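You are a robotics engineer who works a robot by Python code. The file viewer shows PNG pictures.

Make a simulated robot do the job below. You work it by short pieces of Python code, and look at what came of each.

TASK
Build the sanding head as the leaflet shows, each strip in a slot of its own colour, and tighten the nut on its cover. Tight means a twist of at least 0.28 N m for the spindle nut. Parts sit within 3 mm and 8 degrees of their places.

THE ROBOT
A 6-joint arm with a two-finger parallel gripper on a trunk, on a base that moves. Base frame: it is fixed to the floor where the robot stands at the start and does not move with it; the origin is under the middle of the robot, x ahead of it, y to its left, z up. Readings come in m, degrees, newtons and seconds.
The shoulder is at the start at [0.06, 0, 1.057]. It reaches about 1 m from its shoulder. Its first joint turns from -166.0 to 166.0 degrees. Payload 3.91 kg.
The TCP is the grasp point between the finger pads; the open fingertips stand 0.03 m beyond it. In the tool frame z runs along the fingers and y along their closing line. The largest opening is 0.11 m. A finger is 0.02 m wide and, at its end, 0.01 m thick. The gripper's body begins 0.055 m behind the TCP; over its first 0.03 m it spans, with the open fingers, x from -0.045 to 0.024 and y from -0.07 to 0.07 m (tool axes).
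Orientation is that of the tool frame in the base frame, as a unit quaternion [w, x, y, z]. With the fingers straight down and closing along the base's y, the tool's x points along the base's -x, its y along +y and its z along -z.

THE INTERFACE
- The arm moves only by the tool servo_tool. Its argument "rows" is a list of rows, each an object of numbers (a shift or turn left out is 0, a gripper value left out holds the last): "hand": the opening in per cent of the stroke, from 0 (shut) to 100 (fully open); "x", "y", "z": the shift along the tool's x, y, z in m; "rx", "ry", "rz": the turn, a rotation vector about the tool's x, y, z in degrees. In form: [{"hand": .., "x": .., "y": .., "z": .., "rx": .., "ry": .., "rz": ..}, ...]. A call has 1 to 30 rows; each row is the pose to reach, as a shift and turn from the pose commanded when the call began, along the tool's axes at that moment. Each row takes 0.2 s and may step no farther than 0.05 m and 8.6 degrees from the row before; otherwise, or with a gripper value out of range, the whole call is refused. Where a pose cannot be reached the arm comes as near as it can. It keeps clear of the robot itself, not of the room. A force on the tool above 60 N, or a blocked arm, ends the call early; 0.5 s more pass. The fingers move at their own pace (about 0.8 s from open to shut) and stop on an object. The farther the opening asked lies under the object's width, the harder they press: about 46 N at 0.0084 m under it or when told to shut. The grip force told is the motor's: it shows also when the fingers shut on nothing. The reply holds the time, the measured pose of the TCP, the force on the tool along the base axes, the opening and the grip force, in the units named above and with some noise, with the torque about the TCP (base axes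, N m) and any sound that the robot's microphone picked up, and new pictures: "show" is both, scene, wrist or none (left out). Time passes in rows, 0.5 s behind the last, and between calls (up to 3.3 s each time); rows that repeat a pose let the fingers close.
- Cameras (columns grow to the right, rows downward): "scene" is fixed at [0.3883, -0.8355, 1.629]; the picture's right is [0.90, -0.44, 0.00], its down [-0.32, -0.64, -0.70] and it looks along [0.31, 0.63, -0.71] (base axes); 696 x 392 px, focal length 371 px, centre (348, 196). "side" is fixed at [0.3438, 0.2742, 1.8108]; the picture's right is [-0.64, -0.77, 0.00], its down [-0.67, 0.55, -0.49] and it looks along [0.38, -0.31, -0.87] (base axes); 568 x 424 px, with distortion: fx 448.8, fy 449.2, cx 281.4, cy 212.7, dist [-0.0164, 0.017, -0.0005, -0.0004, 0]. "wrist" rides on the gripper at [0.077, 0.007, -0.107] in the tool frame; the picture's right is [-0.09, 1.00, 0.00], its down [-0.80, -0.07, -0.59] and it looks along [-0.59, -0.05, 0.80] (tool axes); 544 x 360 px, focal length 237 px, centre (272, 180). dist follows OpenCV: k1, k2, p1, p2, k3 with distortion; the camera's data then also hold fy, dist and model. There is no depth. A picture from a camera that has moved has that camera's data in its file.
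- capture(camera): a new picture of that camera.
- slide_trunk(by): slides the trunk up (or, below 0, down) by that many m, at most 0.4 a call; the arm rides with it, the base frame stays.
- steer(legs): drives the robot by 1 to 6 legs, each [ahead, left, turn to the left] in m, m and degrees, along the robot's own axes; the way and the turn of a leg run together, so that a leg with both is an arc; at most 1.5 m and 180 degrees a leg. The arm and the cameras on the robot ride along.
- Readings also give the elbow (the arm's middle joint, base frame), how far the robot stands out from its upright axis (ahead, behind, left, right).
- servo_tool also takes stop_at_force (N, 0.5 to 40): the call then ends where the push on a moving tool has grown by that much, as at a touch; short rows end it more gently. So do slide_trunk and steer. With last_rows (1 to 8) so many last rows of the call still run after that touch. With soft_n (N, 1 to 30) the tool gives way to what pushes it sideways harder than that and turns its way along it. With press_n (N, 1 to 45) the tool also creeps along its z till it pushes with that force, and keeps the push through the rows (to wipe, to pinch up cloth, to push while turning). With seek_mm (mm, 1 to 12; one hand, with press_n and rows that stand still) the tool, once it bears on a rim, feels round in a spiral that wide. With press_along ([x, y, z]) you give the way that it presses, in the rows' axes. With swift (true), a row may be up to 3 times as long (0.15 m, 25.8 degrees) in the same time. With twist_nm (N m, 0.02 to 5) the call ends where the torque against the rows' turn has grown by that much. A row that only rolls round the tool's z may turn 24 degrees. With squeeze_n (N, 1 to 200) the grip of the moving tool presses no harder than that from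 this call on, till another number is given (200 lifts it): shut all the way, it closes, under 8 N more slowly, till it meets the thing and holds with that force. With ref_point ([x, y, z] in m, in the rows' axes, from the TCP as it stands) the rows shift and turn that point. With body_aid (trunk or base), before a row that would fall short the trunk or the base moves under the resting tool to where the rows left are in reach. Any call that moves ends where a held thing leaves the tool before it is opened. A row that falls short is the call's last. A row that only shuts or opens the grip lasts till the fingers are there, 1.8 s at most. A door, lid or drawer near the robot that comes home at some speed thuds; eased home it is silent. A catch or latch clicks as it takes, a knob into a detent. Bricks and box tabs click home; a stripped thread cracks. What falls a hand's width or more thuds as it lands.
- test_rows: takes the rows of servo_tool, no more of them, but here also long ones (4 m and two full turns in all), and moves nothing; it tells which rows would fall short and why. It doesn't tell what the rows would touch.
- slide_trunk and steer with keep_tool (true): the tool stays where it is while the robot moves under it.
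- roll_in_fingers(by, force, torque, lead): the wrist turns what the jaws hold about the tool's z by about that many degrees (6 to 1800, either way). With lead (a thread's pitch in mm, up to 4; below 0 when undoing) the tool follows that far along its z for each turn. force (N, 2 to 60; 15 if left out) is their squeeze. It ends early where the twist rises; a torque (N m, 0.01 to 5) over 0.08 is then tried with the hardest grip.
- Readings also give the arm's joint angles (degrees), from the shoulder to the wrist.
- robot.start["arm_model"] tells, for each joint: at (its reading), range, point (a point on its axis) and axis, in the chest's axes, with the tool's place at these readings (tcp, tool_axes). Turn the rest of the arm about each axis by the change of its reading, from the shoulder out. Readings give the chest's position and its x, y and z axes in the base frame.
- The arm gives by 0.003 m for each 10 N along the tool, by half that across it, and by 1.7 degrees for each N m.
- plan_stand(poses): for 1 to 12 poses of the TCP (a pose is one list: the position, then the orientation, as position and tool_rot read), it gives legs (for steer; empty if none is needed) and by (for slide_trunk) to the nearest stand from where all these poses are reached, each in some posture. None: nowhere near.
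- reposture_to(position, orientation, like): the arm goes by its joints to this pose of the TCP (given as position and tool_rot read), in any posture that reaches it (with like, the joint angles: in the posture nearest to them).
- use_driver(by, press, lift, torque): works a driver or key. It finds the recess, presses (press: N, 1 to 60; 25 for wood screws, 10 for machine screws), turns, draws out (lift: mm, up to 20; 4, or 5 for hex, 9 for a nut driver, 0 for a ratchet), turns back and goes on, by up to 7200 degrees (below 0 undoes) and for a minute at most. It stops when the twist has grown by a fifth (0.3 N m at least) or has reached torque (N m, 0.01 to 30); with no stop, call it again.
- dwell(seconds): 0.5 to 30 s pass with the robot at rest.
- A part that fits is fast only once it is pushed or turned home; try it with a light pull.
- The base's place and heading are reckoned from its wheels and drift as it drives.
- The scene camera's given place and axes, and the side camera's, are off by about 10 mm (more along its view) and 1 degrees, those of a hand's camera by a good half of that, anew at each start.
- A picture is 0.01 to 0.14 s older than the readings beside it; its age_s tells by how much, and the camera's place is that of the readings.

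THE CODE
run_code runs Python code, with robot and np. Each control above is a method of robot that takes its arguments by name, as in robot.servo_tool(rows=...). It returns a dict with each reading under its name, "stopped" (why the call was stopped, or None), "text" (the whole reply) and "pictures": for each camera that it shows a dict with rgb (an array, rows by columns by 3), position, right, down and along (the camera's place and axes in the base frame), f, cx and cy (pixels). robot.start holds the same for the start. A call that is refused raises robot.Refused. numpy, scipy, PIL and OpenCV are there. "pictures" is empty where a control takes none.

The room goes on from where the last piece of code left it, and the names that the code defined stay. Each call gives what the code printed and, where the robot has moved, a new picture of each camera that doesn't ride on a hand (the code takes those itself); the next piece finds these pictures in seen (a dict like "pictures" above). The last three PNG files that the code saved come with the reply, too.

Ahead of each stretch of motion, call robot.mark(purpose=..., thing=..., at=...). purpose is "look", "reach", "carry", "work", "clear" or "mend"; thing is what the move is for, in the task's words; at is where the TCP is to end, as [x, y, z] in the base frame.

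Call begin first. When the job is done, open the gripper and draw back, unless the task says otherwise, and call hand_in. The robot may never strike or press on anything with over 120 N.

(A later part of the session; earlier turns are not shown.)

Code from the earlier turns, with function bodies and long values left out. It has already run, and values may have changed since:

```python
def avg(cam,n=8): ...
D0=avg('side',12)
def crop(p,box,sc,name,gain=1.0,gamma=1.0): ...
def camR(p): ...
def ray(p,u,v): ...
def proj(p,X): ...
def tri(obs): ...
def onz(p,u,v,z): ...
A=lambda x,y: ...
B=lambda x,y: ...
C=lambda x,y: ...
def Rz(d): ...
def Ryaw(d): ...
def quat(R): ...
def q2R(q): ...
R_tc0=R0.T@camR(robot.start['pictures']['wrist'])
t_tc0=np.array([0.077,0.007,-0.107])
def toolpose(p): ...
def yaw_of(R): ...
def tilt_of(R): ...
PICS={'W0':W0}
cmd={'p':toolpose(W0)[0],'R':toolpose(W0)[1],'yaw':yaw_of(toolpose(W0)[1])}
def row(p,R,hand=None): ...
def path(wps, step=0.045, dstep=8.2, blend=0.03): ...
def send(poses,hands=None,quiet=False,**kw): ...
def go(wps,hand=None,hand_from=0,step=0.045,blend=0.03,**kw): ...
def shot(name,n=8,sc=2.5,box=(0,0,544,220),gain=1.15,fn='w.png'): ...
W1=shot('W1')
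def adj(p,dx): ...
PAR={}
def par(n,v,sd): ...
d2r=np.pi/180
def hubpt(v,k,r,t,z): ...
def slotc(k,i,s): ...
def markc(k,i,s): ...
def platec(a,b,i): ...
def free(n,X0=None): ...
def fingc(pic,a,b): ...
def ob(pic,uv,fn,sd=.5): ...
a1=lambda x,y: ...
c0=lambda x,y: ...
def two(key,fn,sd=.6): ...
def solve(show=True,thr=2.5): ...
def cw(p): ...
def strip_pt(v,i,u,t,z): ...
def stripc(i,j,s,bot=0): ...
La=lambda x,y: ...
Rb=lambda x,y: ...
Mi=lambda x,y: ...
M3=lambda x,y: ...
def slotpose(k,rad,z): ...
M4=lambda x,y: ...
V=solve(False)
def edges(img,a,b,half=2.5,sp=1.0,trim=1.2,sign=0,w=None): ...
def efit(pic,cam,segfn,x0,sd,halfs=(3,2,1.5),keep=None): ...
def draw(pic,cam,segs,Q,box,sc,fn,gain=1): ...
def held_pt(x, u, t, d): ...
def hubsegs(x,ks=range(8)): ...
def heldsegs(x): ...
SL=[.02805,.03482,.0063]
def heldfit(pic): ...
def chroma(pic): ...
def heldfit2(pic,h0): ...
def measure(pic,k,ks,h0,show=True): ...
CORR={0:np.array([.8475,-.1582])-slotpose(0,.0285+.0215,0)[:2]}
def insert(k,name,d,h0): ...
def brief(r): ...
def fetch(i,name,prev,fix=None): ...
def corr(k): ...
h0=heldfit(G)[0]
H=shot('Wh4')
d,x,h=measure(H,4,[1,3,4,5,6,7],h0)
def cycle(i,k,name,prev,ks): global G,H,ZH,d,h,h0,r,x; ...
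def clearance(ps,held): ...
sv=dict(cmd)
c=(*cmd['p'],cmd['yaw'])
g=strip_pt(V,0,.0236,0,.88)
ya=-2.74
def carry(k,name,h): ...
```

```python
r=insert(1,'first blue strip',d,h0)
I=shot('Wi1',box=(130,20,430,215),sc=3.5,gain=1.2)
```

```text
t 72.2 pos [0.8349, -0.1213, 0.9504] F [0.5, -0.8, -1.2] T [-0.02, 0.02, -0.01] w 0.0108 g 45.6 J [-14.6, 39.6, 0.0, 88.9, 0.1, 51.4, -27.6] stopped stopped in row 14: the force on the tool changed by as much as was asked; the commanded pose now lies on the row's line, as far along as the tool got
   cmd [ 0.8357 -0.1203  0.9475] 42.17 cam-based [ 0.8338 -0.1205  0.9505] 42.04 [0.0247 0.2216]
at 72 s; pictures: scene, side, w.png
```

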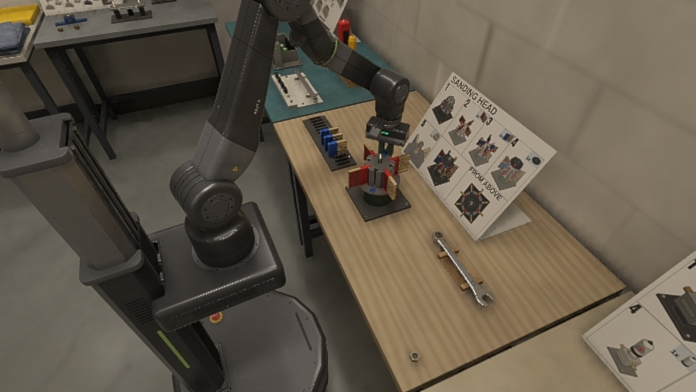

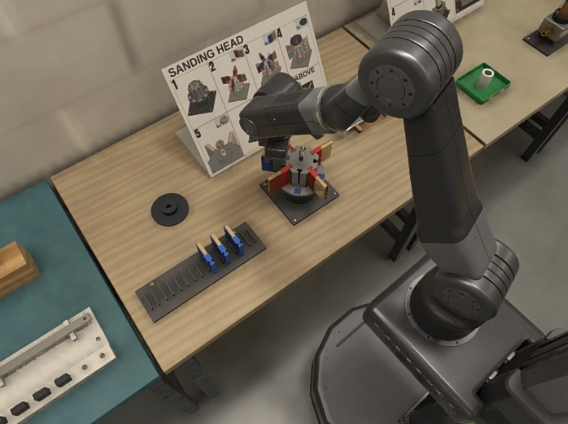

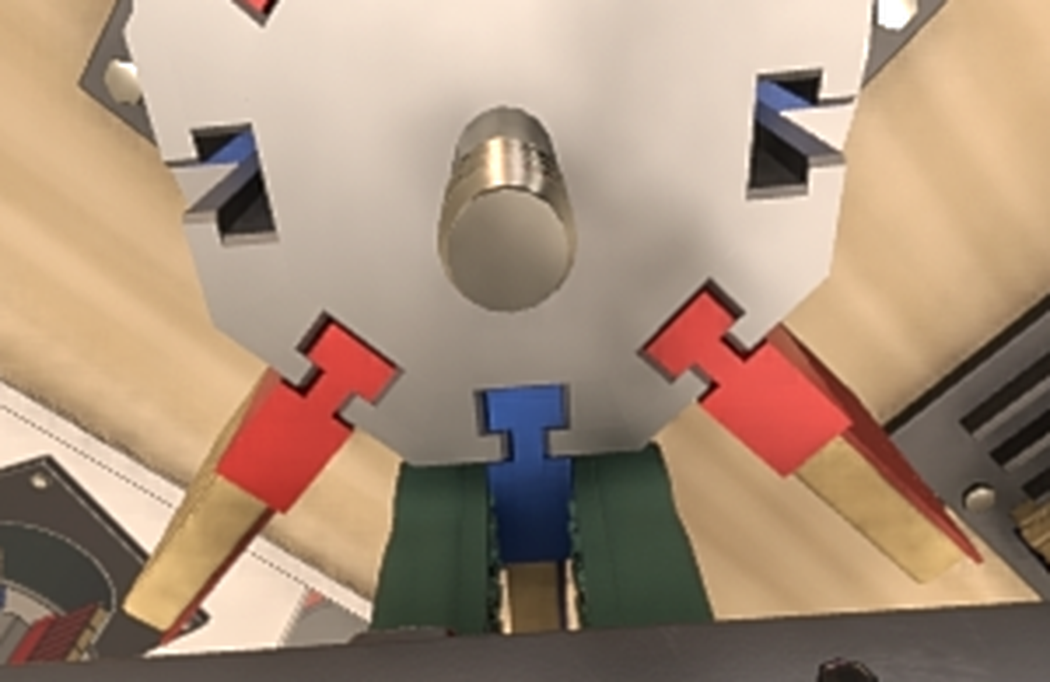

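```python
cycle(1,3,'second blue strip','first blue strip',range(8))
```

```text
t 76.4 pos [0.7622, 0.0689, 0.8772] F [-0.2, -0.4, -0.1] T [-0.01, -0.03, -0.03] w 0.0111 g 45.5 J [-39.0, 46.7, 0.0, 92.3, -0.5, 40.8, 42.2] stopped None
    {'mean force': [0.14, 0.01, -0.17]}
   cmd [0.761  0.0697 0.88  ] -2.74 cam-based [0.7604 0.0694 0.8782] -2.85 [ 0.3306 -0.2325]
held [ 0.0223  0.     -0.005   0.9387  0.1854  0.069 ] 0.21848294434131713
21 every row is in reach
t 81.1 pos [0.7603, -0.1175, 1.0184] F [0.6, 0.0, -1.3] T [-0.04, 0.03, -0.04] w 0.0111 g 46.3 J [-17.8, 25.6, 0.0, 98.4, -0.3, 55.8, -114.1] stopped None
   cmd [ 0.7606 -0.1164  1.019 ] 132.17 cam-based [ 0.7595 -0.1166  1.0189] 132.0 [ 0.1436 -0.0816]
hub [ 794.3521 -154.6797   -2.825   958.311 ] 255 0.1 held [22.1515 -0.048  -5.0091] [0.8116 0.2271 0.0513] 101 0.22 at grip [22.3344  0.0179 -5.0081] [0.9387 0.1854 0.069 ]
foot-slot (radial,tangential,z) mm: low [ 0.0603 -0.0567 10.6127] top [ 0.9907  0.2082 65.6042] dyaw -0.17
foot-slot (radial,tangential,z) mm: low [-0.2444  0.0495 10.6075] top [ 0.8078  0.2737 65.5969] dyaw -0.17
at 81 s; pictures: scene, side, a.png, w.png
```

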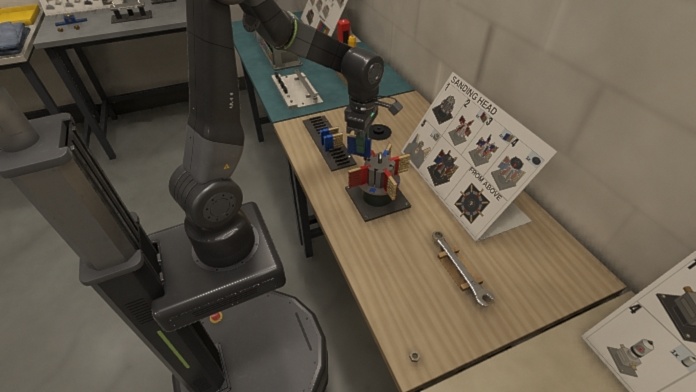

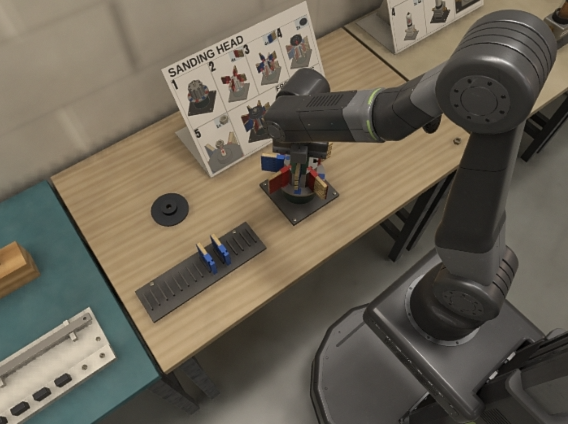

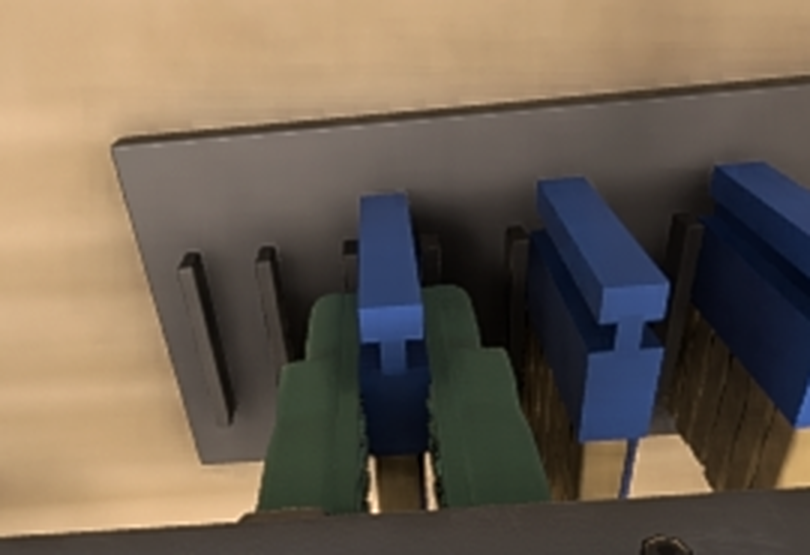

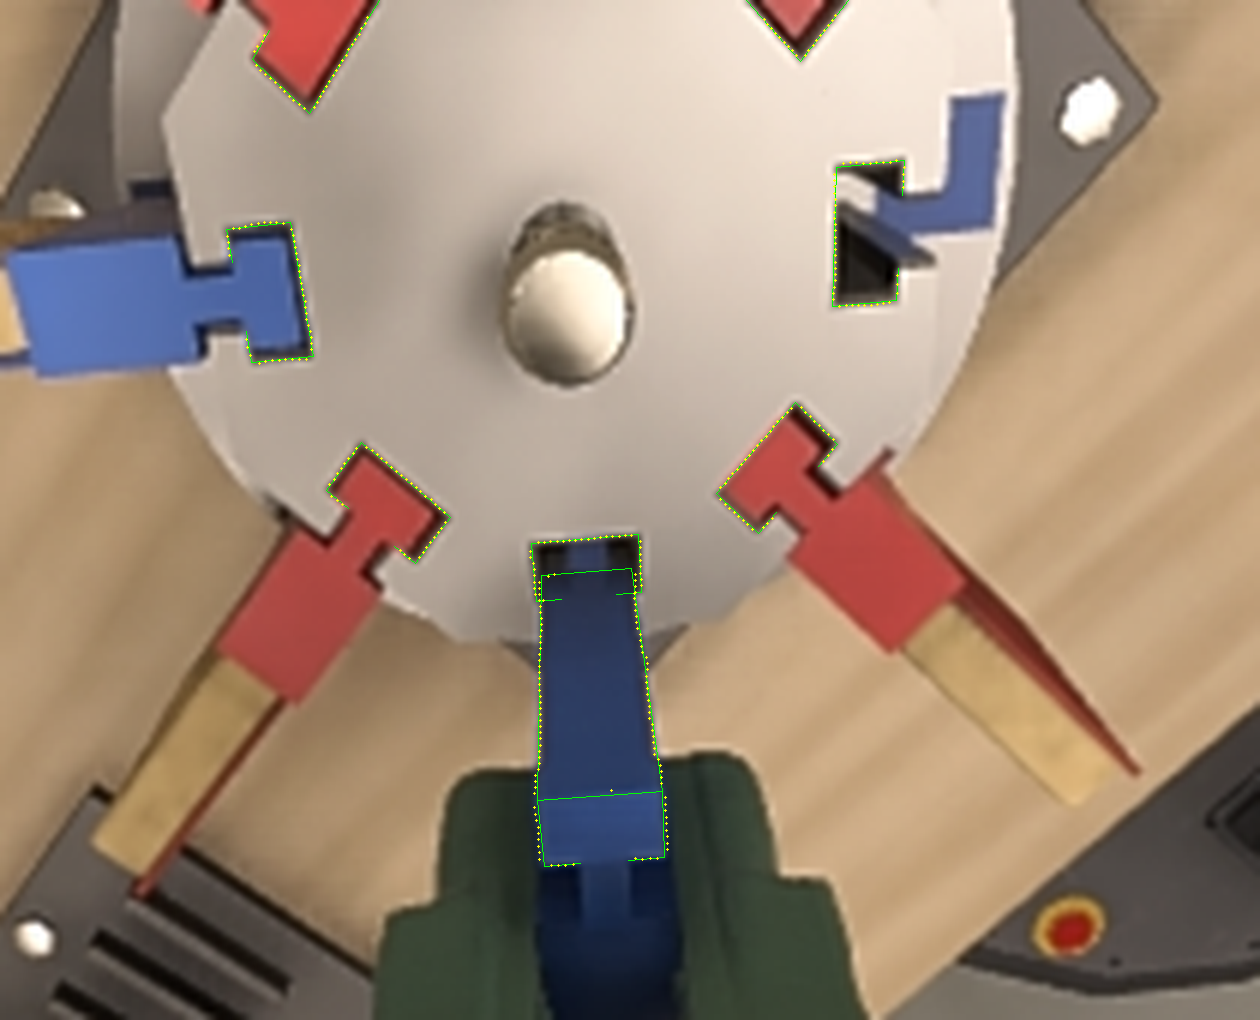

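```python
r=insert(3,'second blue strip',d*0,h0)
I=shot('Wi3',box=(130,20,430,215),sc=3.5,gain=1.2)
```

```text
t 85.4 pos [0.7604, -0.1167, 0.9506] F [0.8, -0.7, 0.9] T [-0.03, 0.01, 0.01] w 0.0111 g 45.7 J [-18.0, 32.9, 0.0, 102.0, -0.4, 45.0, -113.8] stopped stopped in row 14: the force on the tool changed by as much as was asked; the commanded pose now lies on the row's line, as far along as the tool got
   cmd [ 0.7606 -0.1164  0.9475] 132.17 cam-based [ 0.7599 -0.1161  0.9502] 131.9 [ 0.0512 -0.133 ]
at 85 s; pictures: scene, side, w.png
```

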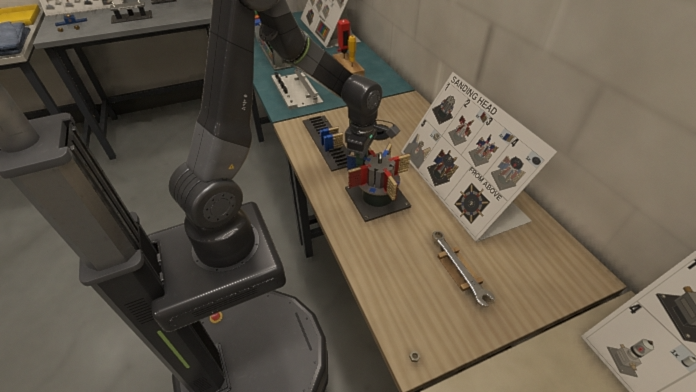

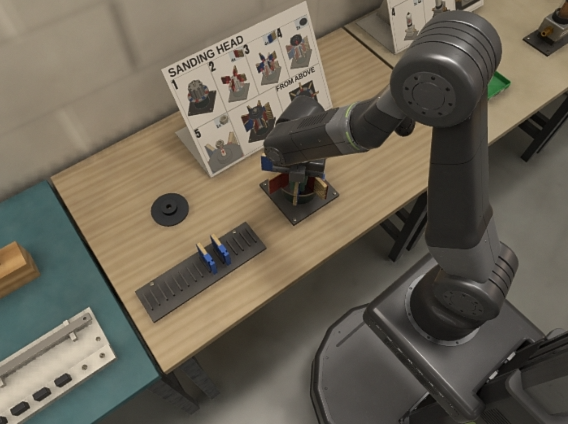

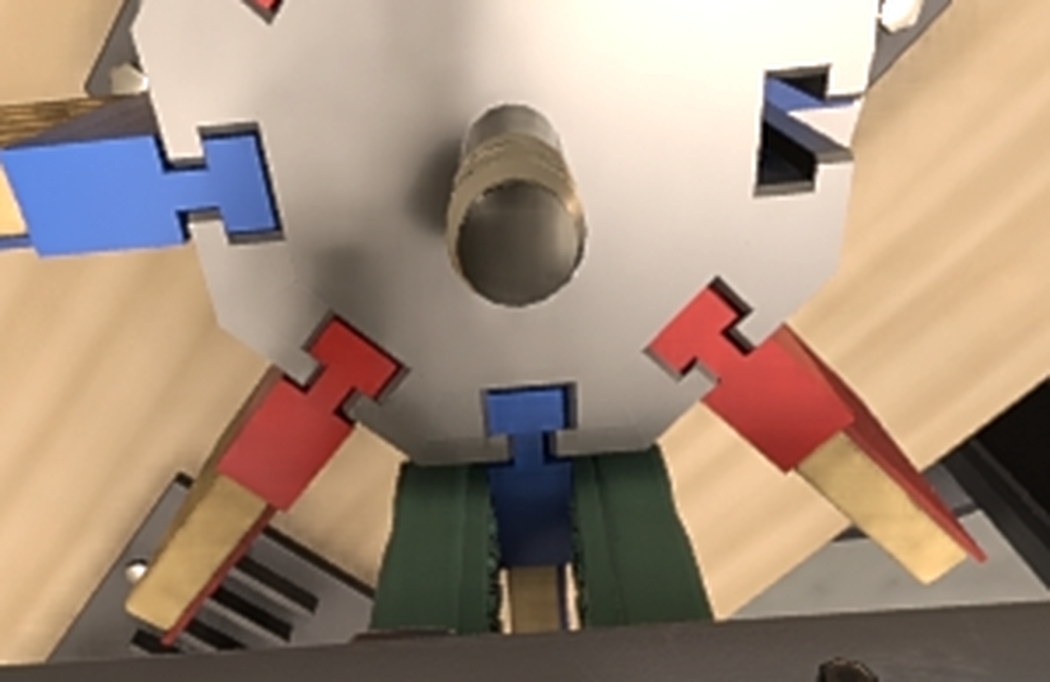

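```python
cycle(2,-3,'third blue strip','second blue strip',range(8))
```

```text
t 91.7 pos [0.7617, 0.1083, 0.8797] F [-0.8, -0.3, -0.2] T [0.0, -0.03, 0.0] w 0.0111 g 46.0 J [-42.3, 48.2, 0.0, 88.1, -0.2, 43.6, 45.2] stopped None
    {'mean force': [-0.02, 0.09, -0.18]}
   cmd [0.7628 0.1079 0.88  ] -2.74 cam-based [0.7613 0.1073 0.8795] -2.8 [ 0.1765 -0.1465]
held [ 0.0225 -0.0003 -0.0037  0.6398 -0.2229  0.0352] 0.2420751340651246
21 every row is in reach
t 96.3 pos [0.7565, -0.1929, 1.0185] F [0.4, -0.3, -1.0] T [0.06, 0.01, 0.0] w 0.0111 g 45.6 J [-7.6, 24.7, 0.0, 99.6, -0.1, 55.6, 145.2] stopped None
   cmd [ 0.7567 -0.1916  1.019 ] -137.83 cam-based [ 0.7558 -0.1922  1.0187] -137.74 [ 0.121  -0.1076]
hub [ 793.5862 -157.4301   -2.967   957.2508] 252 0.1 held [22.289  -0.2507 -3.7502] [ 0.5745 -0.031   0.0041] 91 0.2 at grip [22.5295 -0.2703 -3.7495] [ 0.6398 -0.2229  0.0352]
foot-slot (radial,tangential,z) mm: low [-0.0304  0.3898 10.1353] top [ 0.5383  0.2078 65.1321] dyaw 0.22
foot-slot (radial,tangential,z) mm: low [-0.3341  0.5519 10.1328] top [ 0.2979  0.1856 65.1279] dyaw 0.22
at 96 s; pictures: scene, side, a.png, w.png
```

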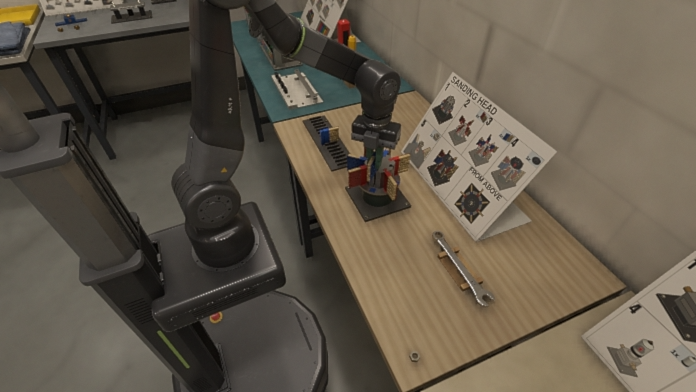

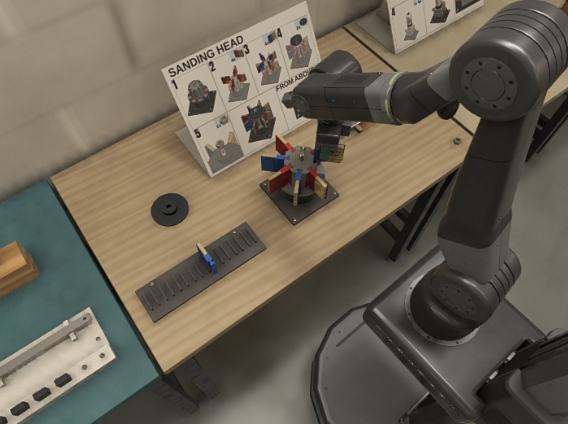

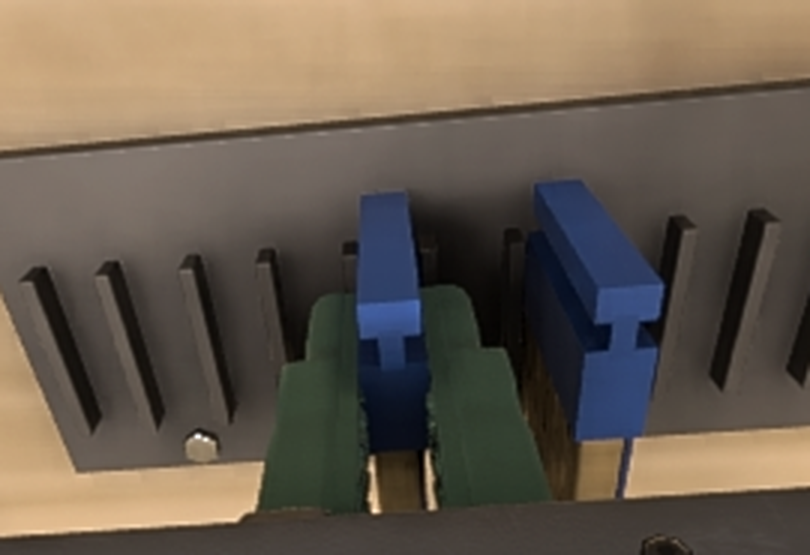

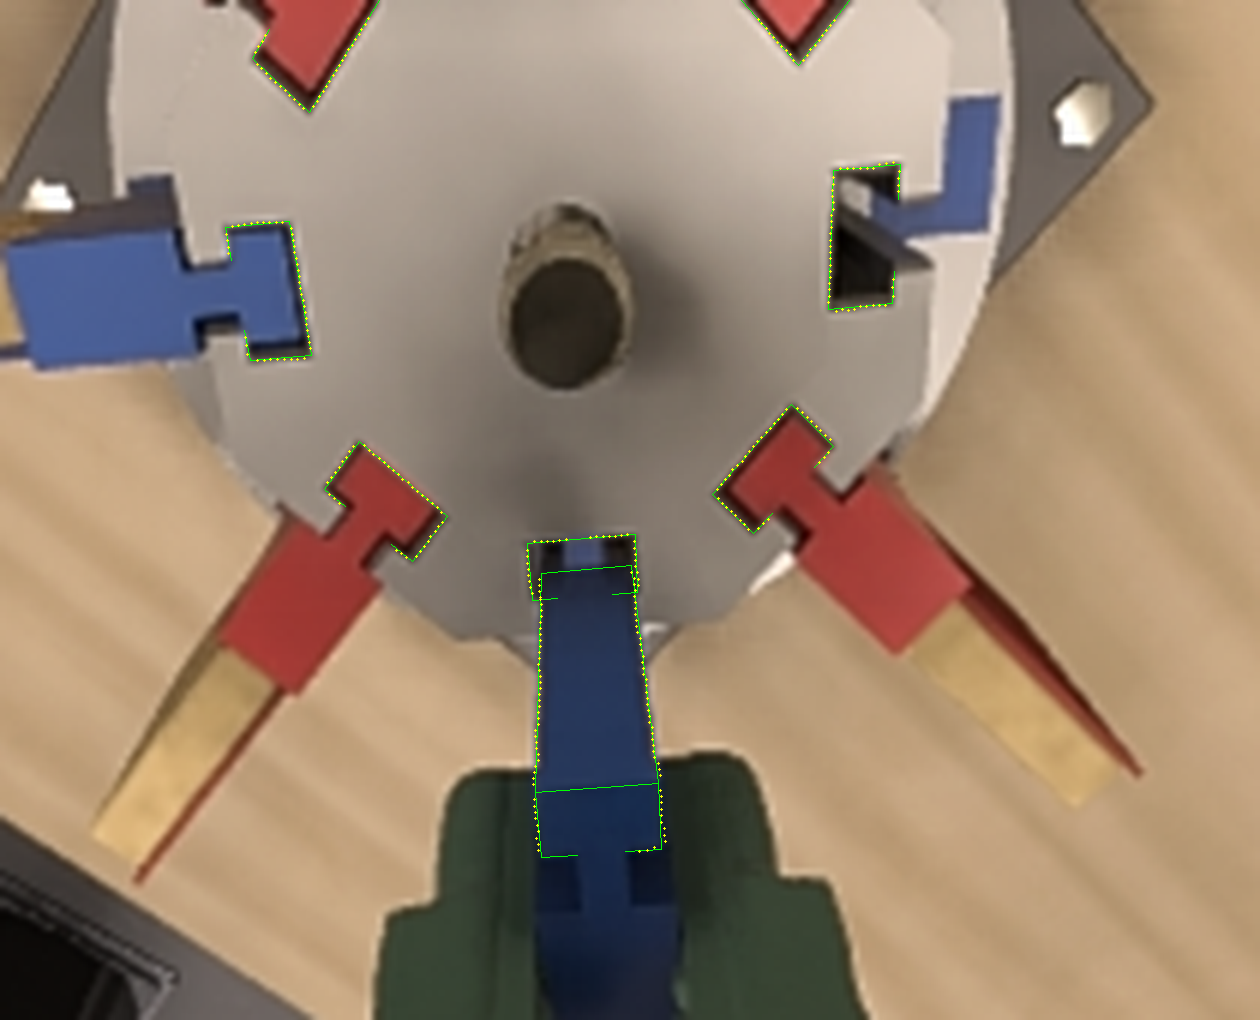

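```python
r=insert(-3,'third blue strip',d*.8,h0)
I=shot('Wi5',box=(130,20,430,215),sc=3.5,gain=1.2)
```

```text
t 100.4 pos [0.7568, -0.1928, 0.9527] F [0.0, -1.8, -0.1] T [-0.05, 0.0, -0.03] w 0.0111 g 46.6 J [-7.7, 31.9, 0.0, 103.3, -0.2, 44.7, 145.4] stopped stopped in row 14: the force on the tool changed by as much as was asked; the commanded pose now lies on the row's line, as far along as the tool got
   cmd [ 0.7563 -0.1914  0.9475] -137.83 cam-based [ 0.7558 -0.1913  0.9522] -137.71 [ 0.0648 -0.1882]
at 100 s; pictures: scene, side, w.png
```

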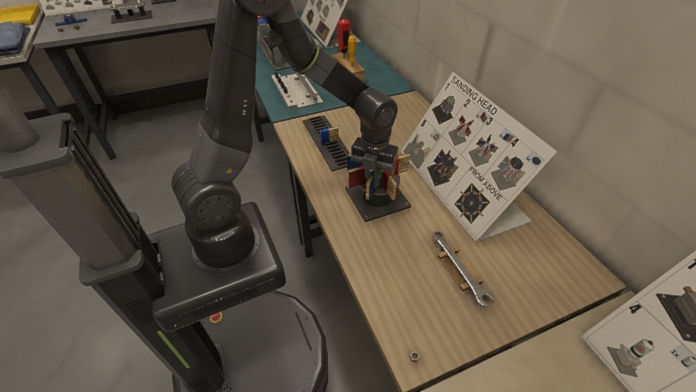

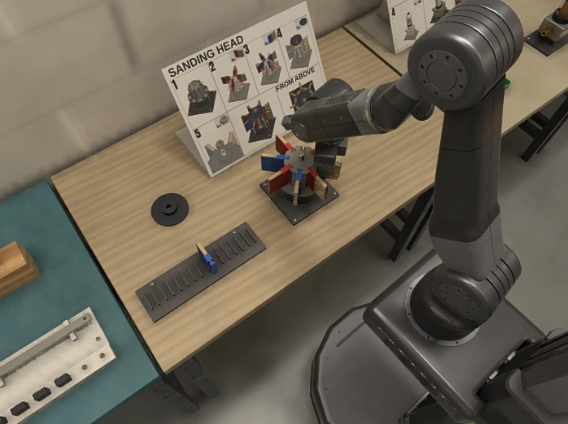

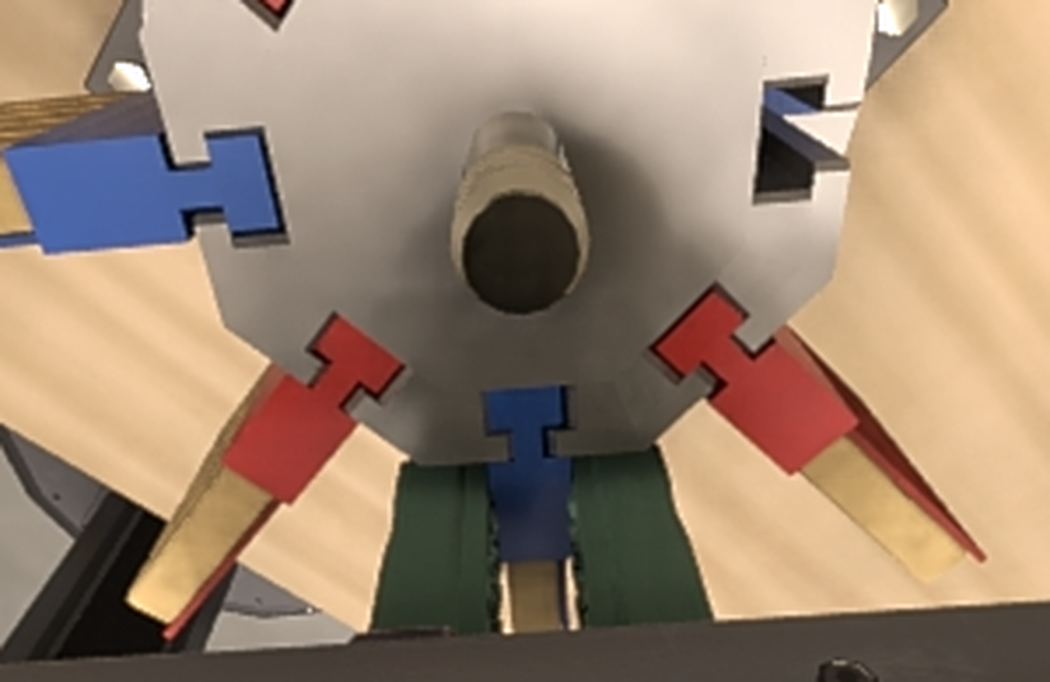

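```python
cmd['p'][2]=0.9522
cycle(3,-1,'fourth blue strip','third blue strip',range(8))
```

```text
t 106.9 pos [0.7647, 0.1452, 0.8792] F [-0.2, 0.4, 0.0] T [-0.04, 0.0, -0.02] w 0.011 g 46.1 J [-45.2, 50.4, 0.0, 83.5, -0.2, 45.9, 47.8] stopped None
    {'mean force': [0.24, -0.24, -0.01]}
   cmd [0.7646 0.146  0.88  ] -2.74 cam-based [0.7637 0.1472 0.8784] -2.51 [0.3654 0.0141]
held [ 0.0215  0.0001 -0.0043  1.      0.0064  0.2217] 0.31764740812232256
13 every row is in reach
t 109.9 pos [0.8313, -0.1962, 1.018] F [-0.1, -0.2, -0.7] T [0.03, 0.02, 0.0] w 0.011 g 46.0 J [-6.1, 32.8, 0.0, 86.7, -0.1, 60.5, 53.7] stopped None
   cmd [ 0.8312 -0.1951  1.019 ] -47.83 cam-based [ 0.8307 -0.1936  1.0193] -47.51 [ 0.005  -0.1596]
hub [ 795.7218 -156.1721   -2.7223  958.2022] 255 0.13 held [21.3156  0.038  -4.2782] [1.1617 0.1919 0.1558] 99 0.14 at grip [21.5107  0.0541 -4.2756] [1.     0.0064 0.2217]
foot-slot (radial,tangential,z) mm: low [ 0.3761  0.349  10.2621] top [ 1.3741  0.6353 65.2523] dyaw 0.21
foot-slot (radial,tangential,z) mm: low [ 0.3358  0.54   10.2643] top [ 1.1791  0.6473 65.2577] dyaw 0.21
at 110 s; pictures: scene, side, a.png, w.png
```

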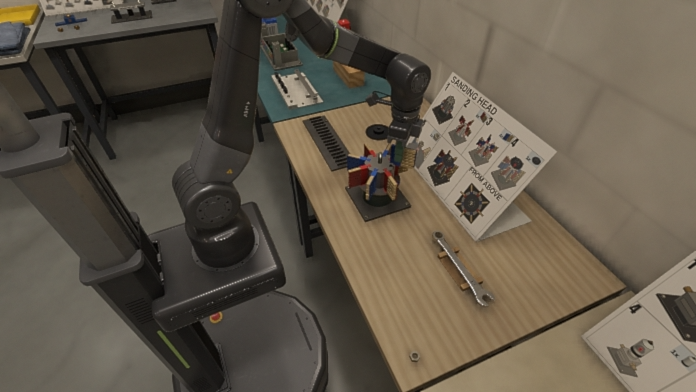

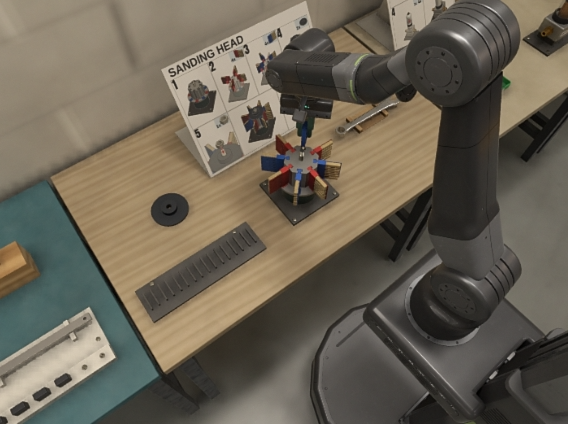

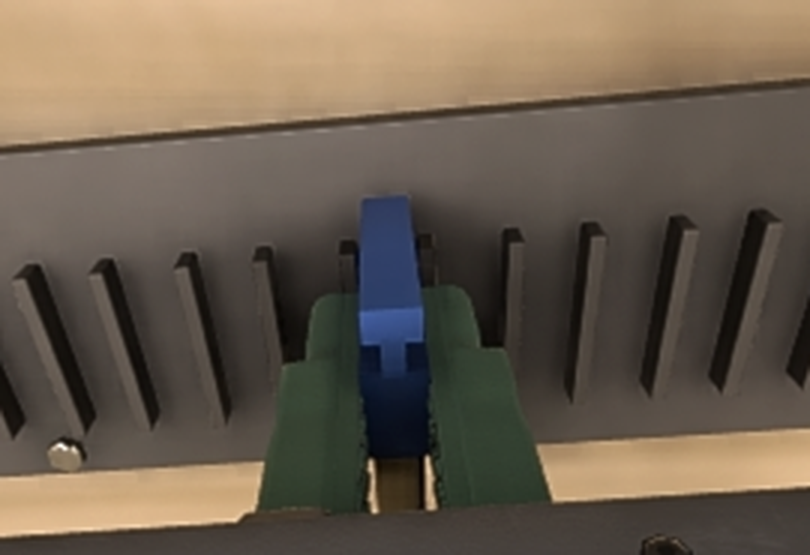

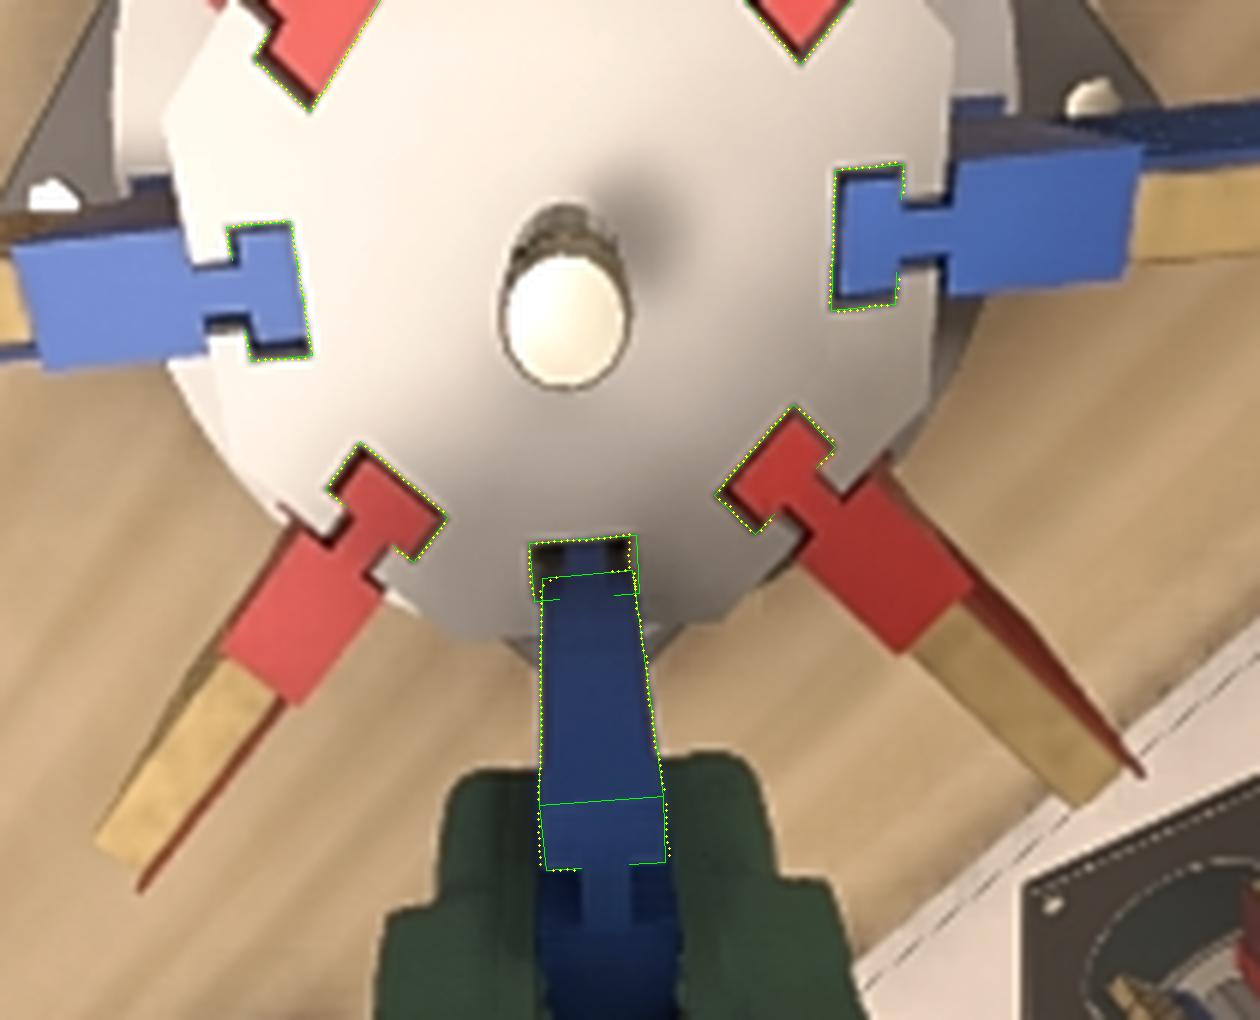

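```python
r=insert(-1,'fourth blue strip',d,h0)
I=shot('Wi7',box=(130,20,430,215),sc=3.5,gain=1.2)
print(CORR)
for n,p in PICS.items():
    if n[0]=='W':
        uv=proj(cw(p),V['cover hole'])[0]
        if 0<uv[0]<544 and 0<uv[1]<200: print(n,uv)
crop(W1,(440,90,535,170),11,'a.png',1.5,.7)
crop(D0,(145,185,195,232),18,'b.png',1.5,.8)
```

```text
t 114.4 pos [0.8322, -0.1964, 0.9503] F [0.0, -1.4, -0.1] T [-0.05, -0.03, 0.03] w 0.011 g 46.2 J [-6.1, 39.1, 0.0, 90.2, -0.2, 50.8, 53.7] stopped stopped in row 14: the force on the tool changed by as much as was asked; the commanded pose now lies on the row's line, as far along as the tool got
   cmd [ 0.8307 -0.1952  0.9475] -47.83 cam-based [ 0.8306 -0.1954  0.9492] -47.6 [-0.1085 -0.2243]
{0: array([0.0014, 0.0009]), 2: array([0.0006, 0.0021]), 4: array([-0.0011,  0.0008]), -2: array([-0.0007, -0.0016]), 1: array([0.0011, 0.0015]), 3: array([-0.0009,  0.0018]), -3: array([-0.0016, -0.0001]), -1: array([ 0.0002, -0.0008])}
W1 [493.3895 137.5108]
W4 [502.2457 137.8899]
Wh3 [ 50.8101 139.6521]
Wi3 [  6.0522 167.5991]
at 114 s; pictures: scene, side, w.png, a.png, b.png
```

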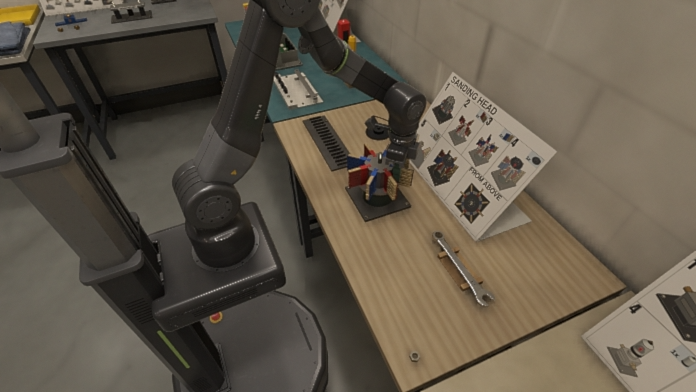

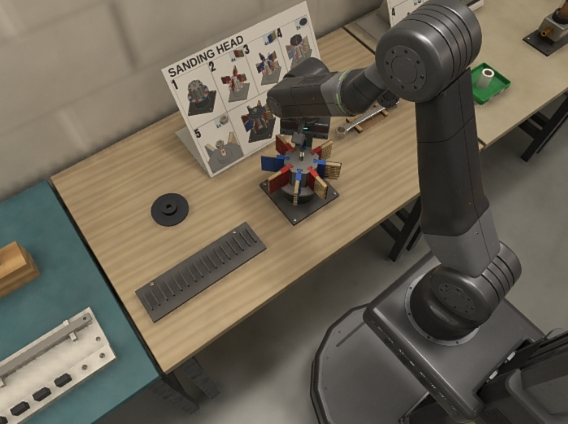

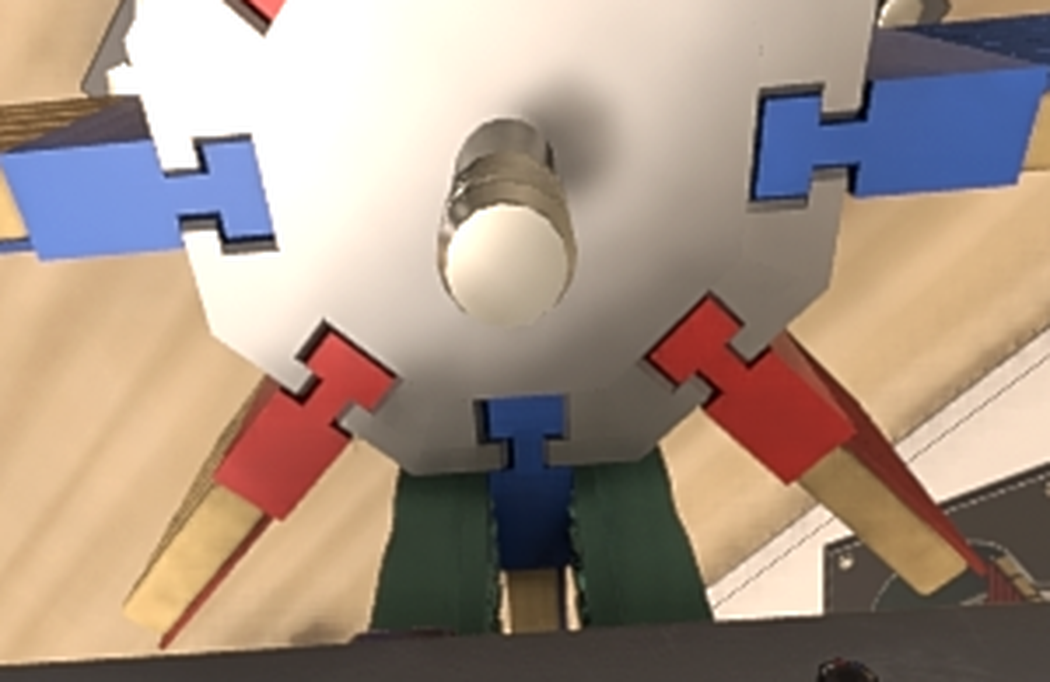

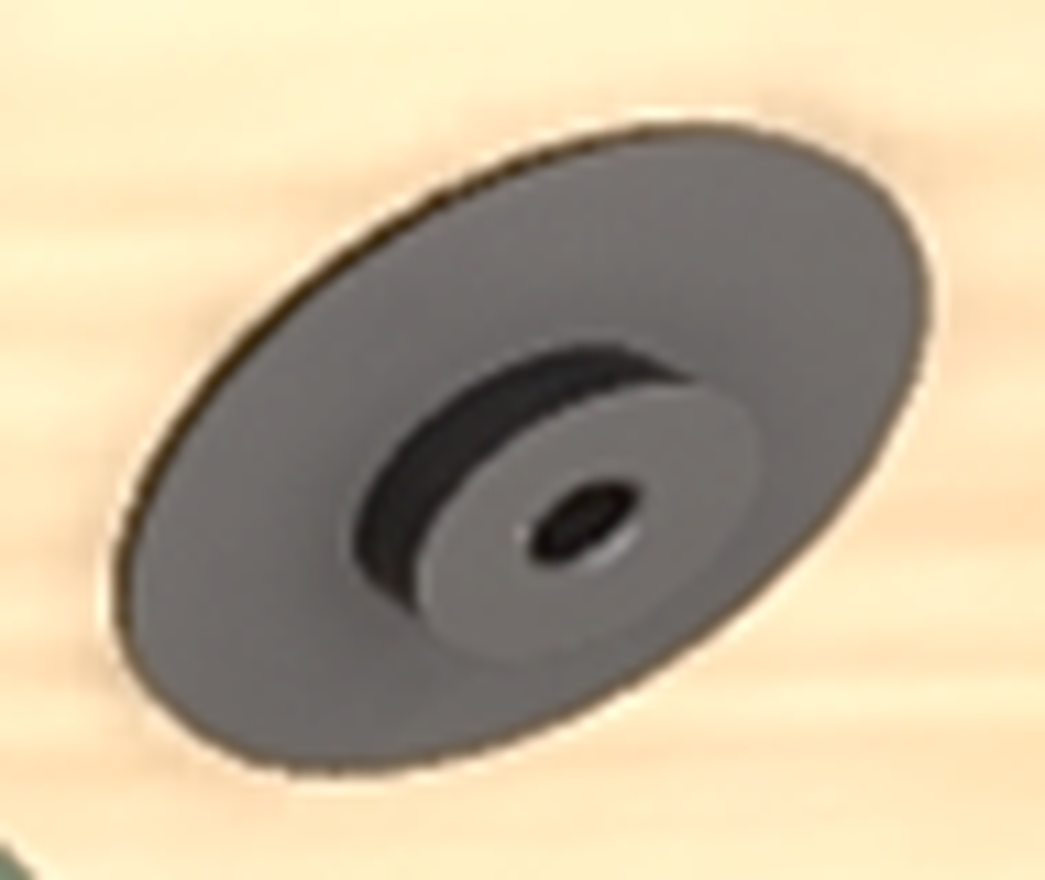

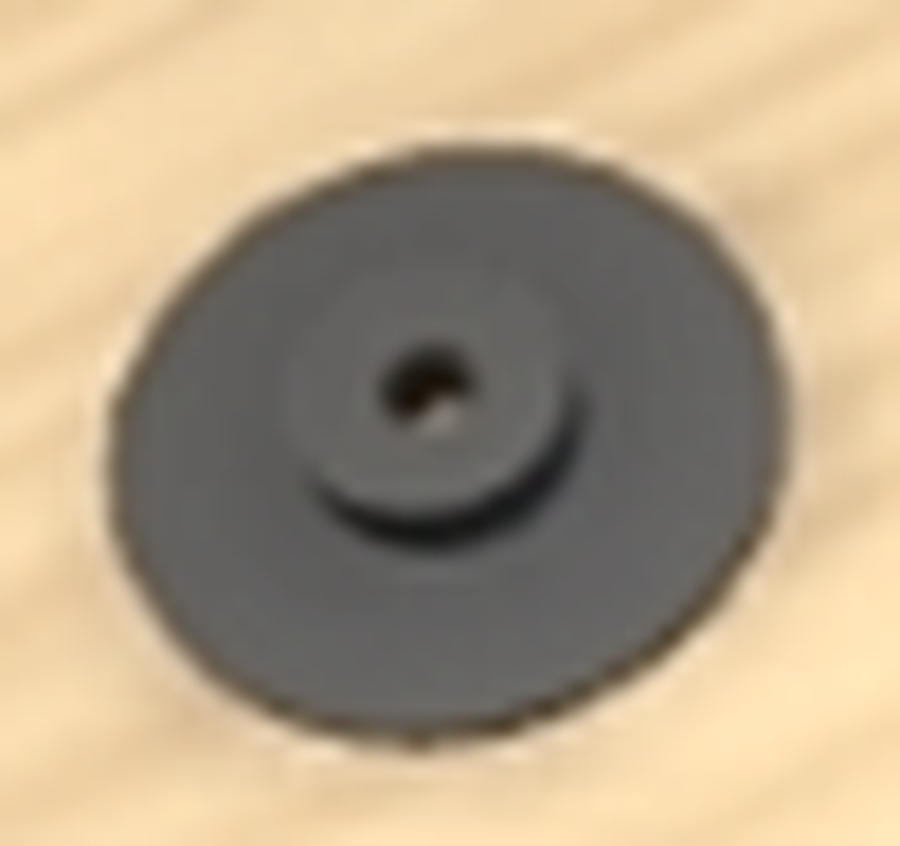

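```python
for n in ['Wh2','Wh4','Wh-2','Wh1','Wh3','Wh-3','Wh-1','W5','Wi2','Wi4','Wi6','Wi1','Wi3','Wi5','Wi7']:
    p=PICS[n]; c=cw(p)
    xx,Q,e=efit(p,c,hubsegs,[.795,-.1563,-2.8,.9575],[.003,.003,1,.002],halfs=(5,3,2,1.5)); print(n,xx*[1000,1000,1,1000],len(Q),round(e,2))
    for k in range(8):
        for s_ in(-1,1):
            uv=proj(c,hubpt({'hub':xx[:3]},k,.0315,s_*.006,xx[3]))[0]
            if uv[1]>0: ob(n,uv,(lambda k,s_:lambda v:hubpt(v,k,.0315*v['slot'][:2].mean()/np.mean(SL[:2]),s_*.006,v['ztop'][0]))(k,s_),.25)
    par('n'+n,np.zeros(6),np.r_[[.0006]*3,[.07*d2r]*3])
for n in('W0','W1','W2','W3','W4'): PAR['n'+n][2][:]=np.r_[[.0006]*3,[.07*d2r]*3]
Vold=V; V=solve(False)
for k in('W','hub','ztop','zsp','zfl','zpl','slot','sz','fing','cover hole','nut','rack -x-y','leaf BR'): print(k,V[k],Vold[k])
```

```text
Wh2 [ 795.4832 -154.735    -2.858   958.7698] 268 0.13
Wh4 [ 793.6087 -156.775    -2.7491  958.2958] 259 0.11
Wh-2 [ 794.6584 -158.156    -2.6721  956.8179] 258 0.13
Wh1 [ 795.8689 -155.5954   -2.7381  957.1016] 250 0.13
Wh3 [ 794.3516 -154.679    -2.8248  958.3051] 255 0.1
Wh-3 [ 793.5826 -157.4324   -2.9666  957.2217] 252 0.1
Wh-1 [ 795.7245 -156.1772   -2.7221  958.16  ] 255 0.13
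W5 [ 795.2548 -156.8666   -2.8681  956.8597] 423 0.24
Wi2 [ 796.2127 -155.2977   -2.7719  956.7753] 417 0.29
Wi4 [ 792.4412 -156.7646   -2.9388  957.4568] 415 0.22
Wi6 [ 794.417  -157.4357   -2.5208  955.7815] 402 0.18
Wi1 [ 795.6647 -155.6369   -2.811   956.8694] 407 0.29
Wi3 [ 794.4094 -154.9831   -2.812   956.9352] 406 0.27
Wi5 [ 793.9263 -157.2073   -2.9877  957.6666] 405 0.23
Wi7 [ 796.0159 -158.1701   -2.7491  956.4655] 417 0.27
rms 0.46652806151978815
W [-0.0057  0.0064 -0.0022 -0.0078 -0.0006 -0.0055] [-0.0058  0.006   0.0007 -0.0078  0.0002 -0.0062]
hub [ 0.795  -0.1565 -2.866 ] [ 0.7962 -0.1566 -2.8307]
ztop [0.9599] [0.958]
zsp [0.9925] [0.9906]
zfl [0.8991] [0.897]
zpl [0.8281] [0.826]
slot [0.028  0.0349 0.0392 0.0064 0.0033] [0.028  0.0349 0.0391 0.0064 0.0033]
sz [0.8864 0.0556] [0.8833 0.0558]
fing [0.0095 0.0557 0.0301] [0.0094 0.055  0.0301]
cover hole [0.9601 0.1359 0.8364] [0.9612 0.136  0.8342]
nut [ 0.6368 -0.6081  0.8266] [ 0.6386 -0.6081  0.8243]
rack -x-y [0.7196 0.0125 0.8257] [0.7211 0.0122 0.8232]
leaf BR [ 0.9504 -0.4198  0.8262] [ 0.9518 -0.4196  0.8241]
at 114 s; pictures: none, as the robot has not moved
```

```python
CT=adj(dict(position=t_tc0,right=R_tc0[:,0],down=R_tc0[:,1],along=R_tc0[:,2],f=236.6,cx=272.,cy=180.),V['W'])
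c1=cw(W1); P_=lambda x,y,z:onz(c1,440+x/11,90+y/11,z)
ctr=V['cover hole']
print('boss r',[np.linalg.norm(P_(*q,ctr[2])[:2]-ctr[:2]).round(4) for q in[(415,580),(660,380),(765,460),(520,660),(520,430)]])
print('disc r',[np.linalg.norm(P_(*q,.825)[:2]-ctr[:2]).round(4) for q in[(133,580),(700,138),(930,300),(350,775),(700,640),(400,230)]])
c=(*cmd['p'],cmd['yaw'])
robot.mark(purpose='clear',thing='fourth blue strip',at=[float(v) for v in c[:3]])
send([c],[21],quiet=True)
robot.mark(purpose='reach',thing='cover',at=[0.961,0.136,0.895])
ps=path([(c[0],c[1],1.04,c[3]),(0.875,0.0,1.03,c[3]),(0.961,0.136,0.95,c[3]),(0.961,0.136,0.895,c[3])]); print(clearance(ps,False))
r=send(ps,[None]*4+[55]*(len(ps)-4))
Wc=shot('Wc',box=(150,20,420,215),sc=5,gain=1.5)
```

```text
boss r [np.float64(0.0199), np.float64(0.02), np.float64(0.0208), np.float64(0.0213), np.float64(0.0203)]
disc r [np.float64(0.0485), np.float64(0.0475), np.float64(0.047), np.float64(0.0468), np.float64(0.0454), np.float64(0.0497)]
[  0.  23.  18.  20.  45.  45.  54.  79. 111. 147. 182. 205. 210.]
t 118.8 pos [0.9609, 0.1352, 0.8937] F [-0.5, 0.0, 0.1] T [0.01, 0.02, -0.01] w 0.061 g 0.0 J [-32.7, 65.2, 0.0, 46.7, -0.1, 67.9, 80.3] stopped None
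   cmd [0.961 0.136 0.895] -47.83 cam-based [0.9602 0.1359 0.8948] -47.67 [ 0.1553 -0.136 ]
at 119 s; pictures: scene, side, w.png
```

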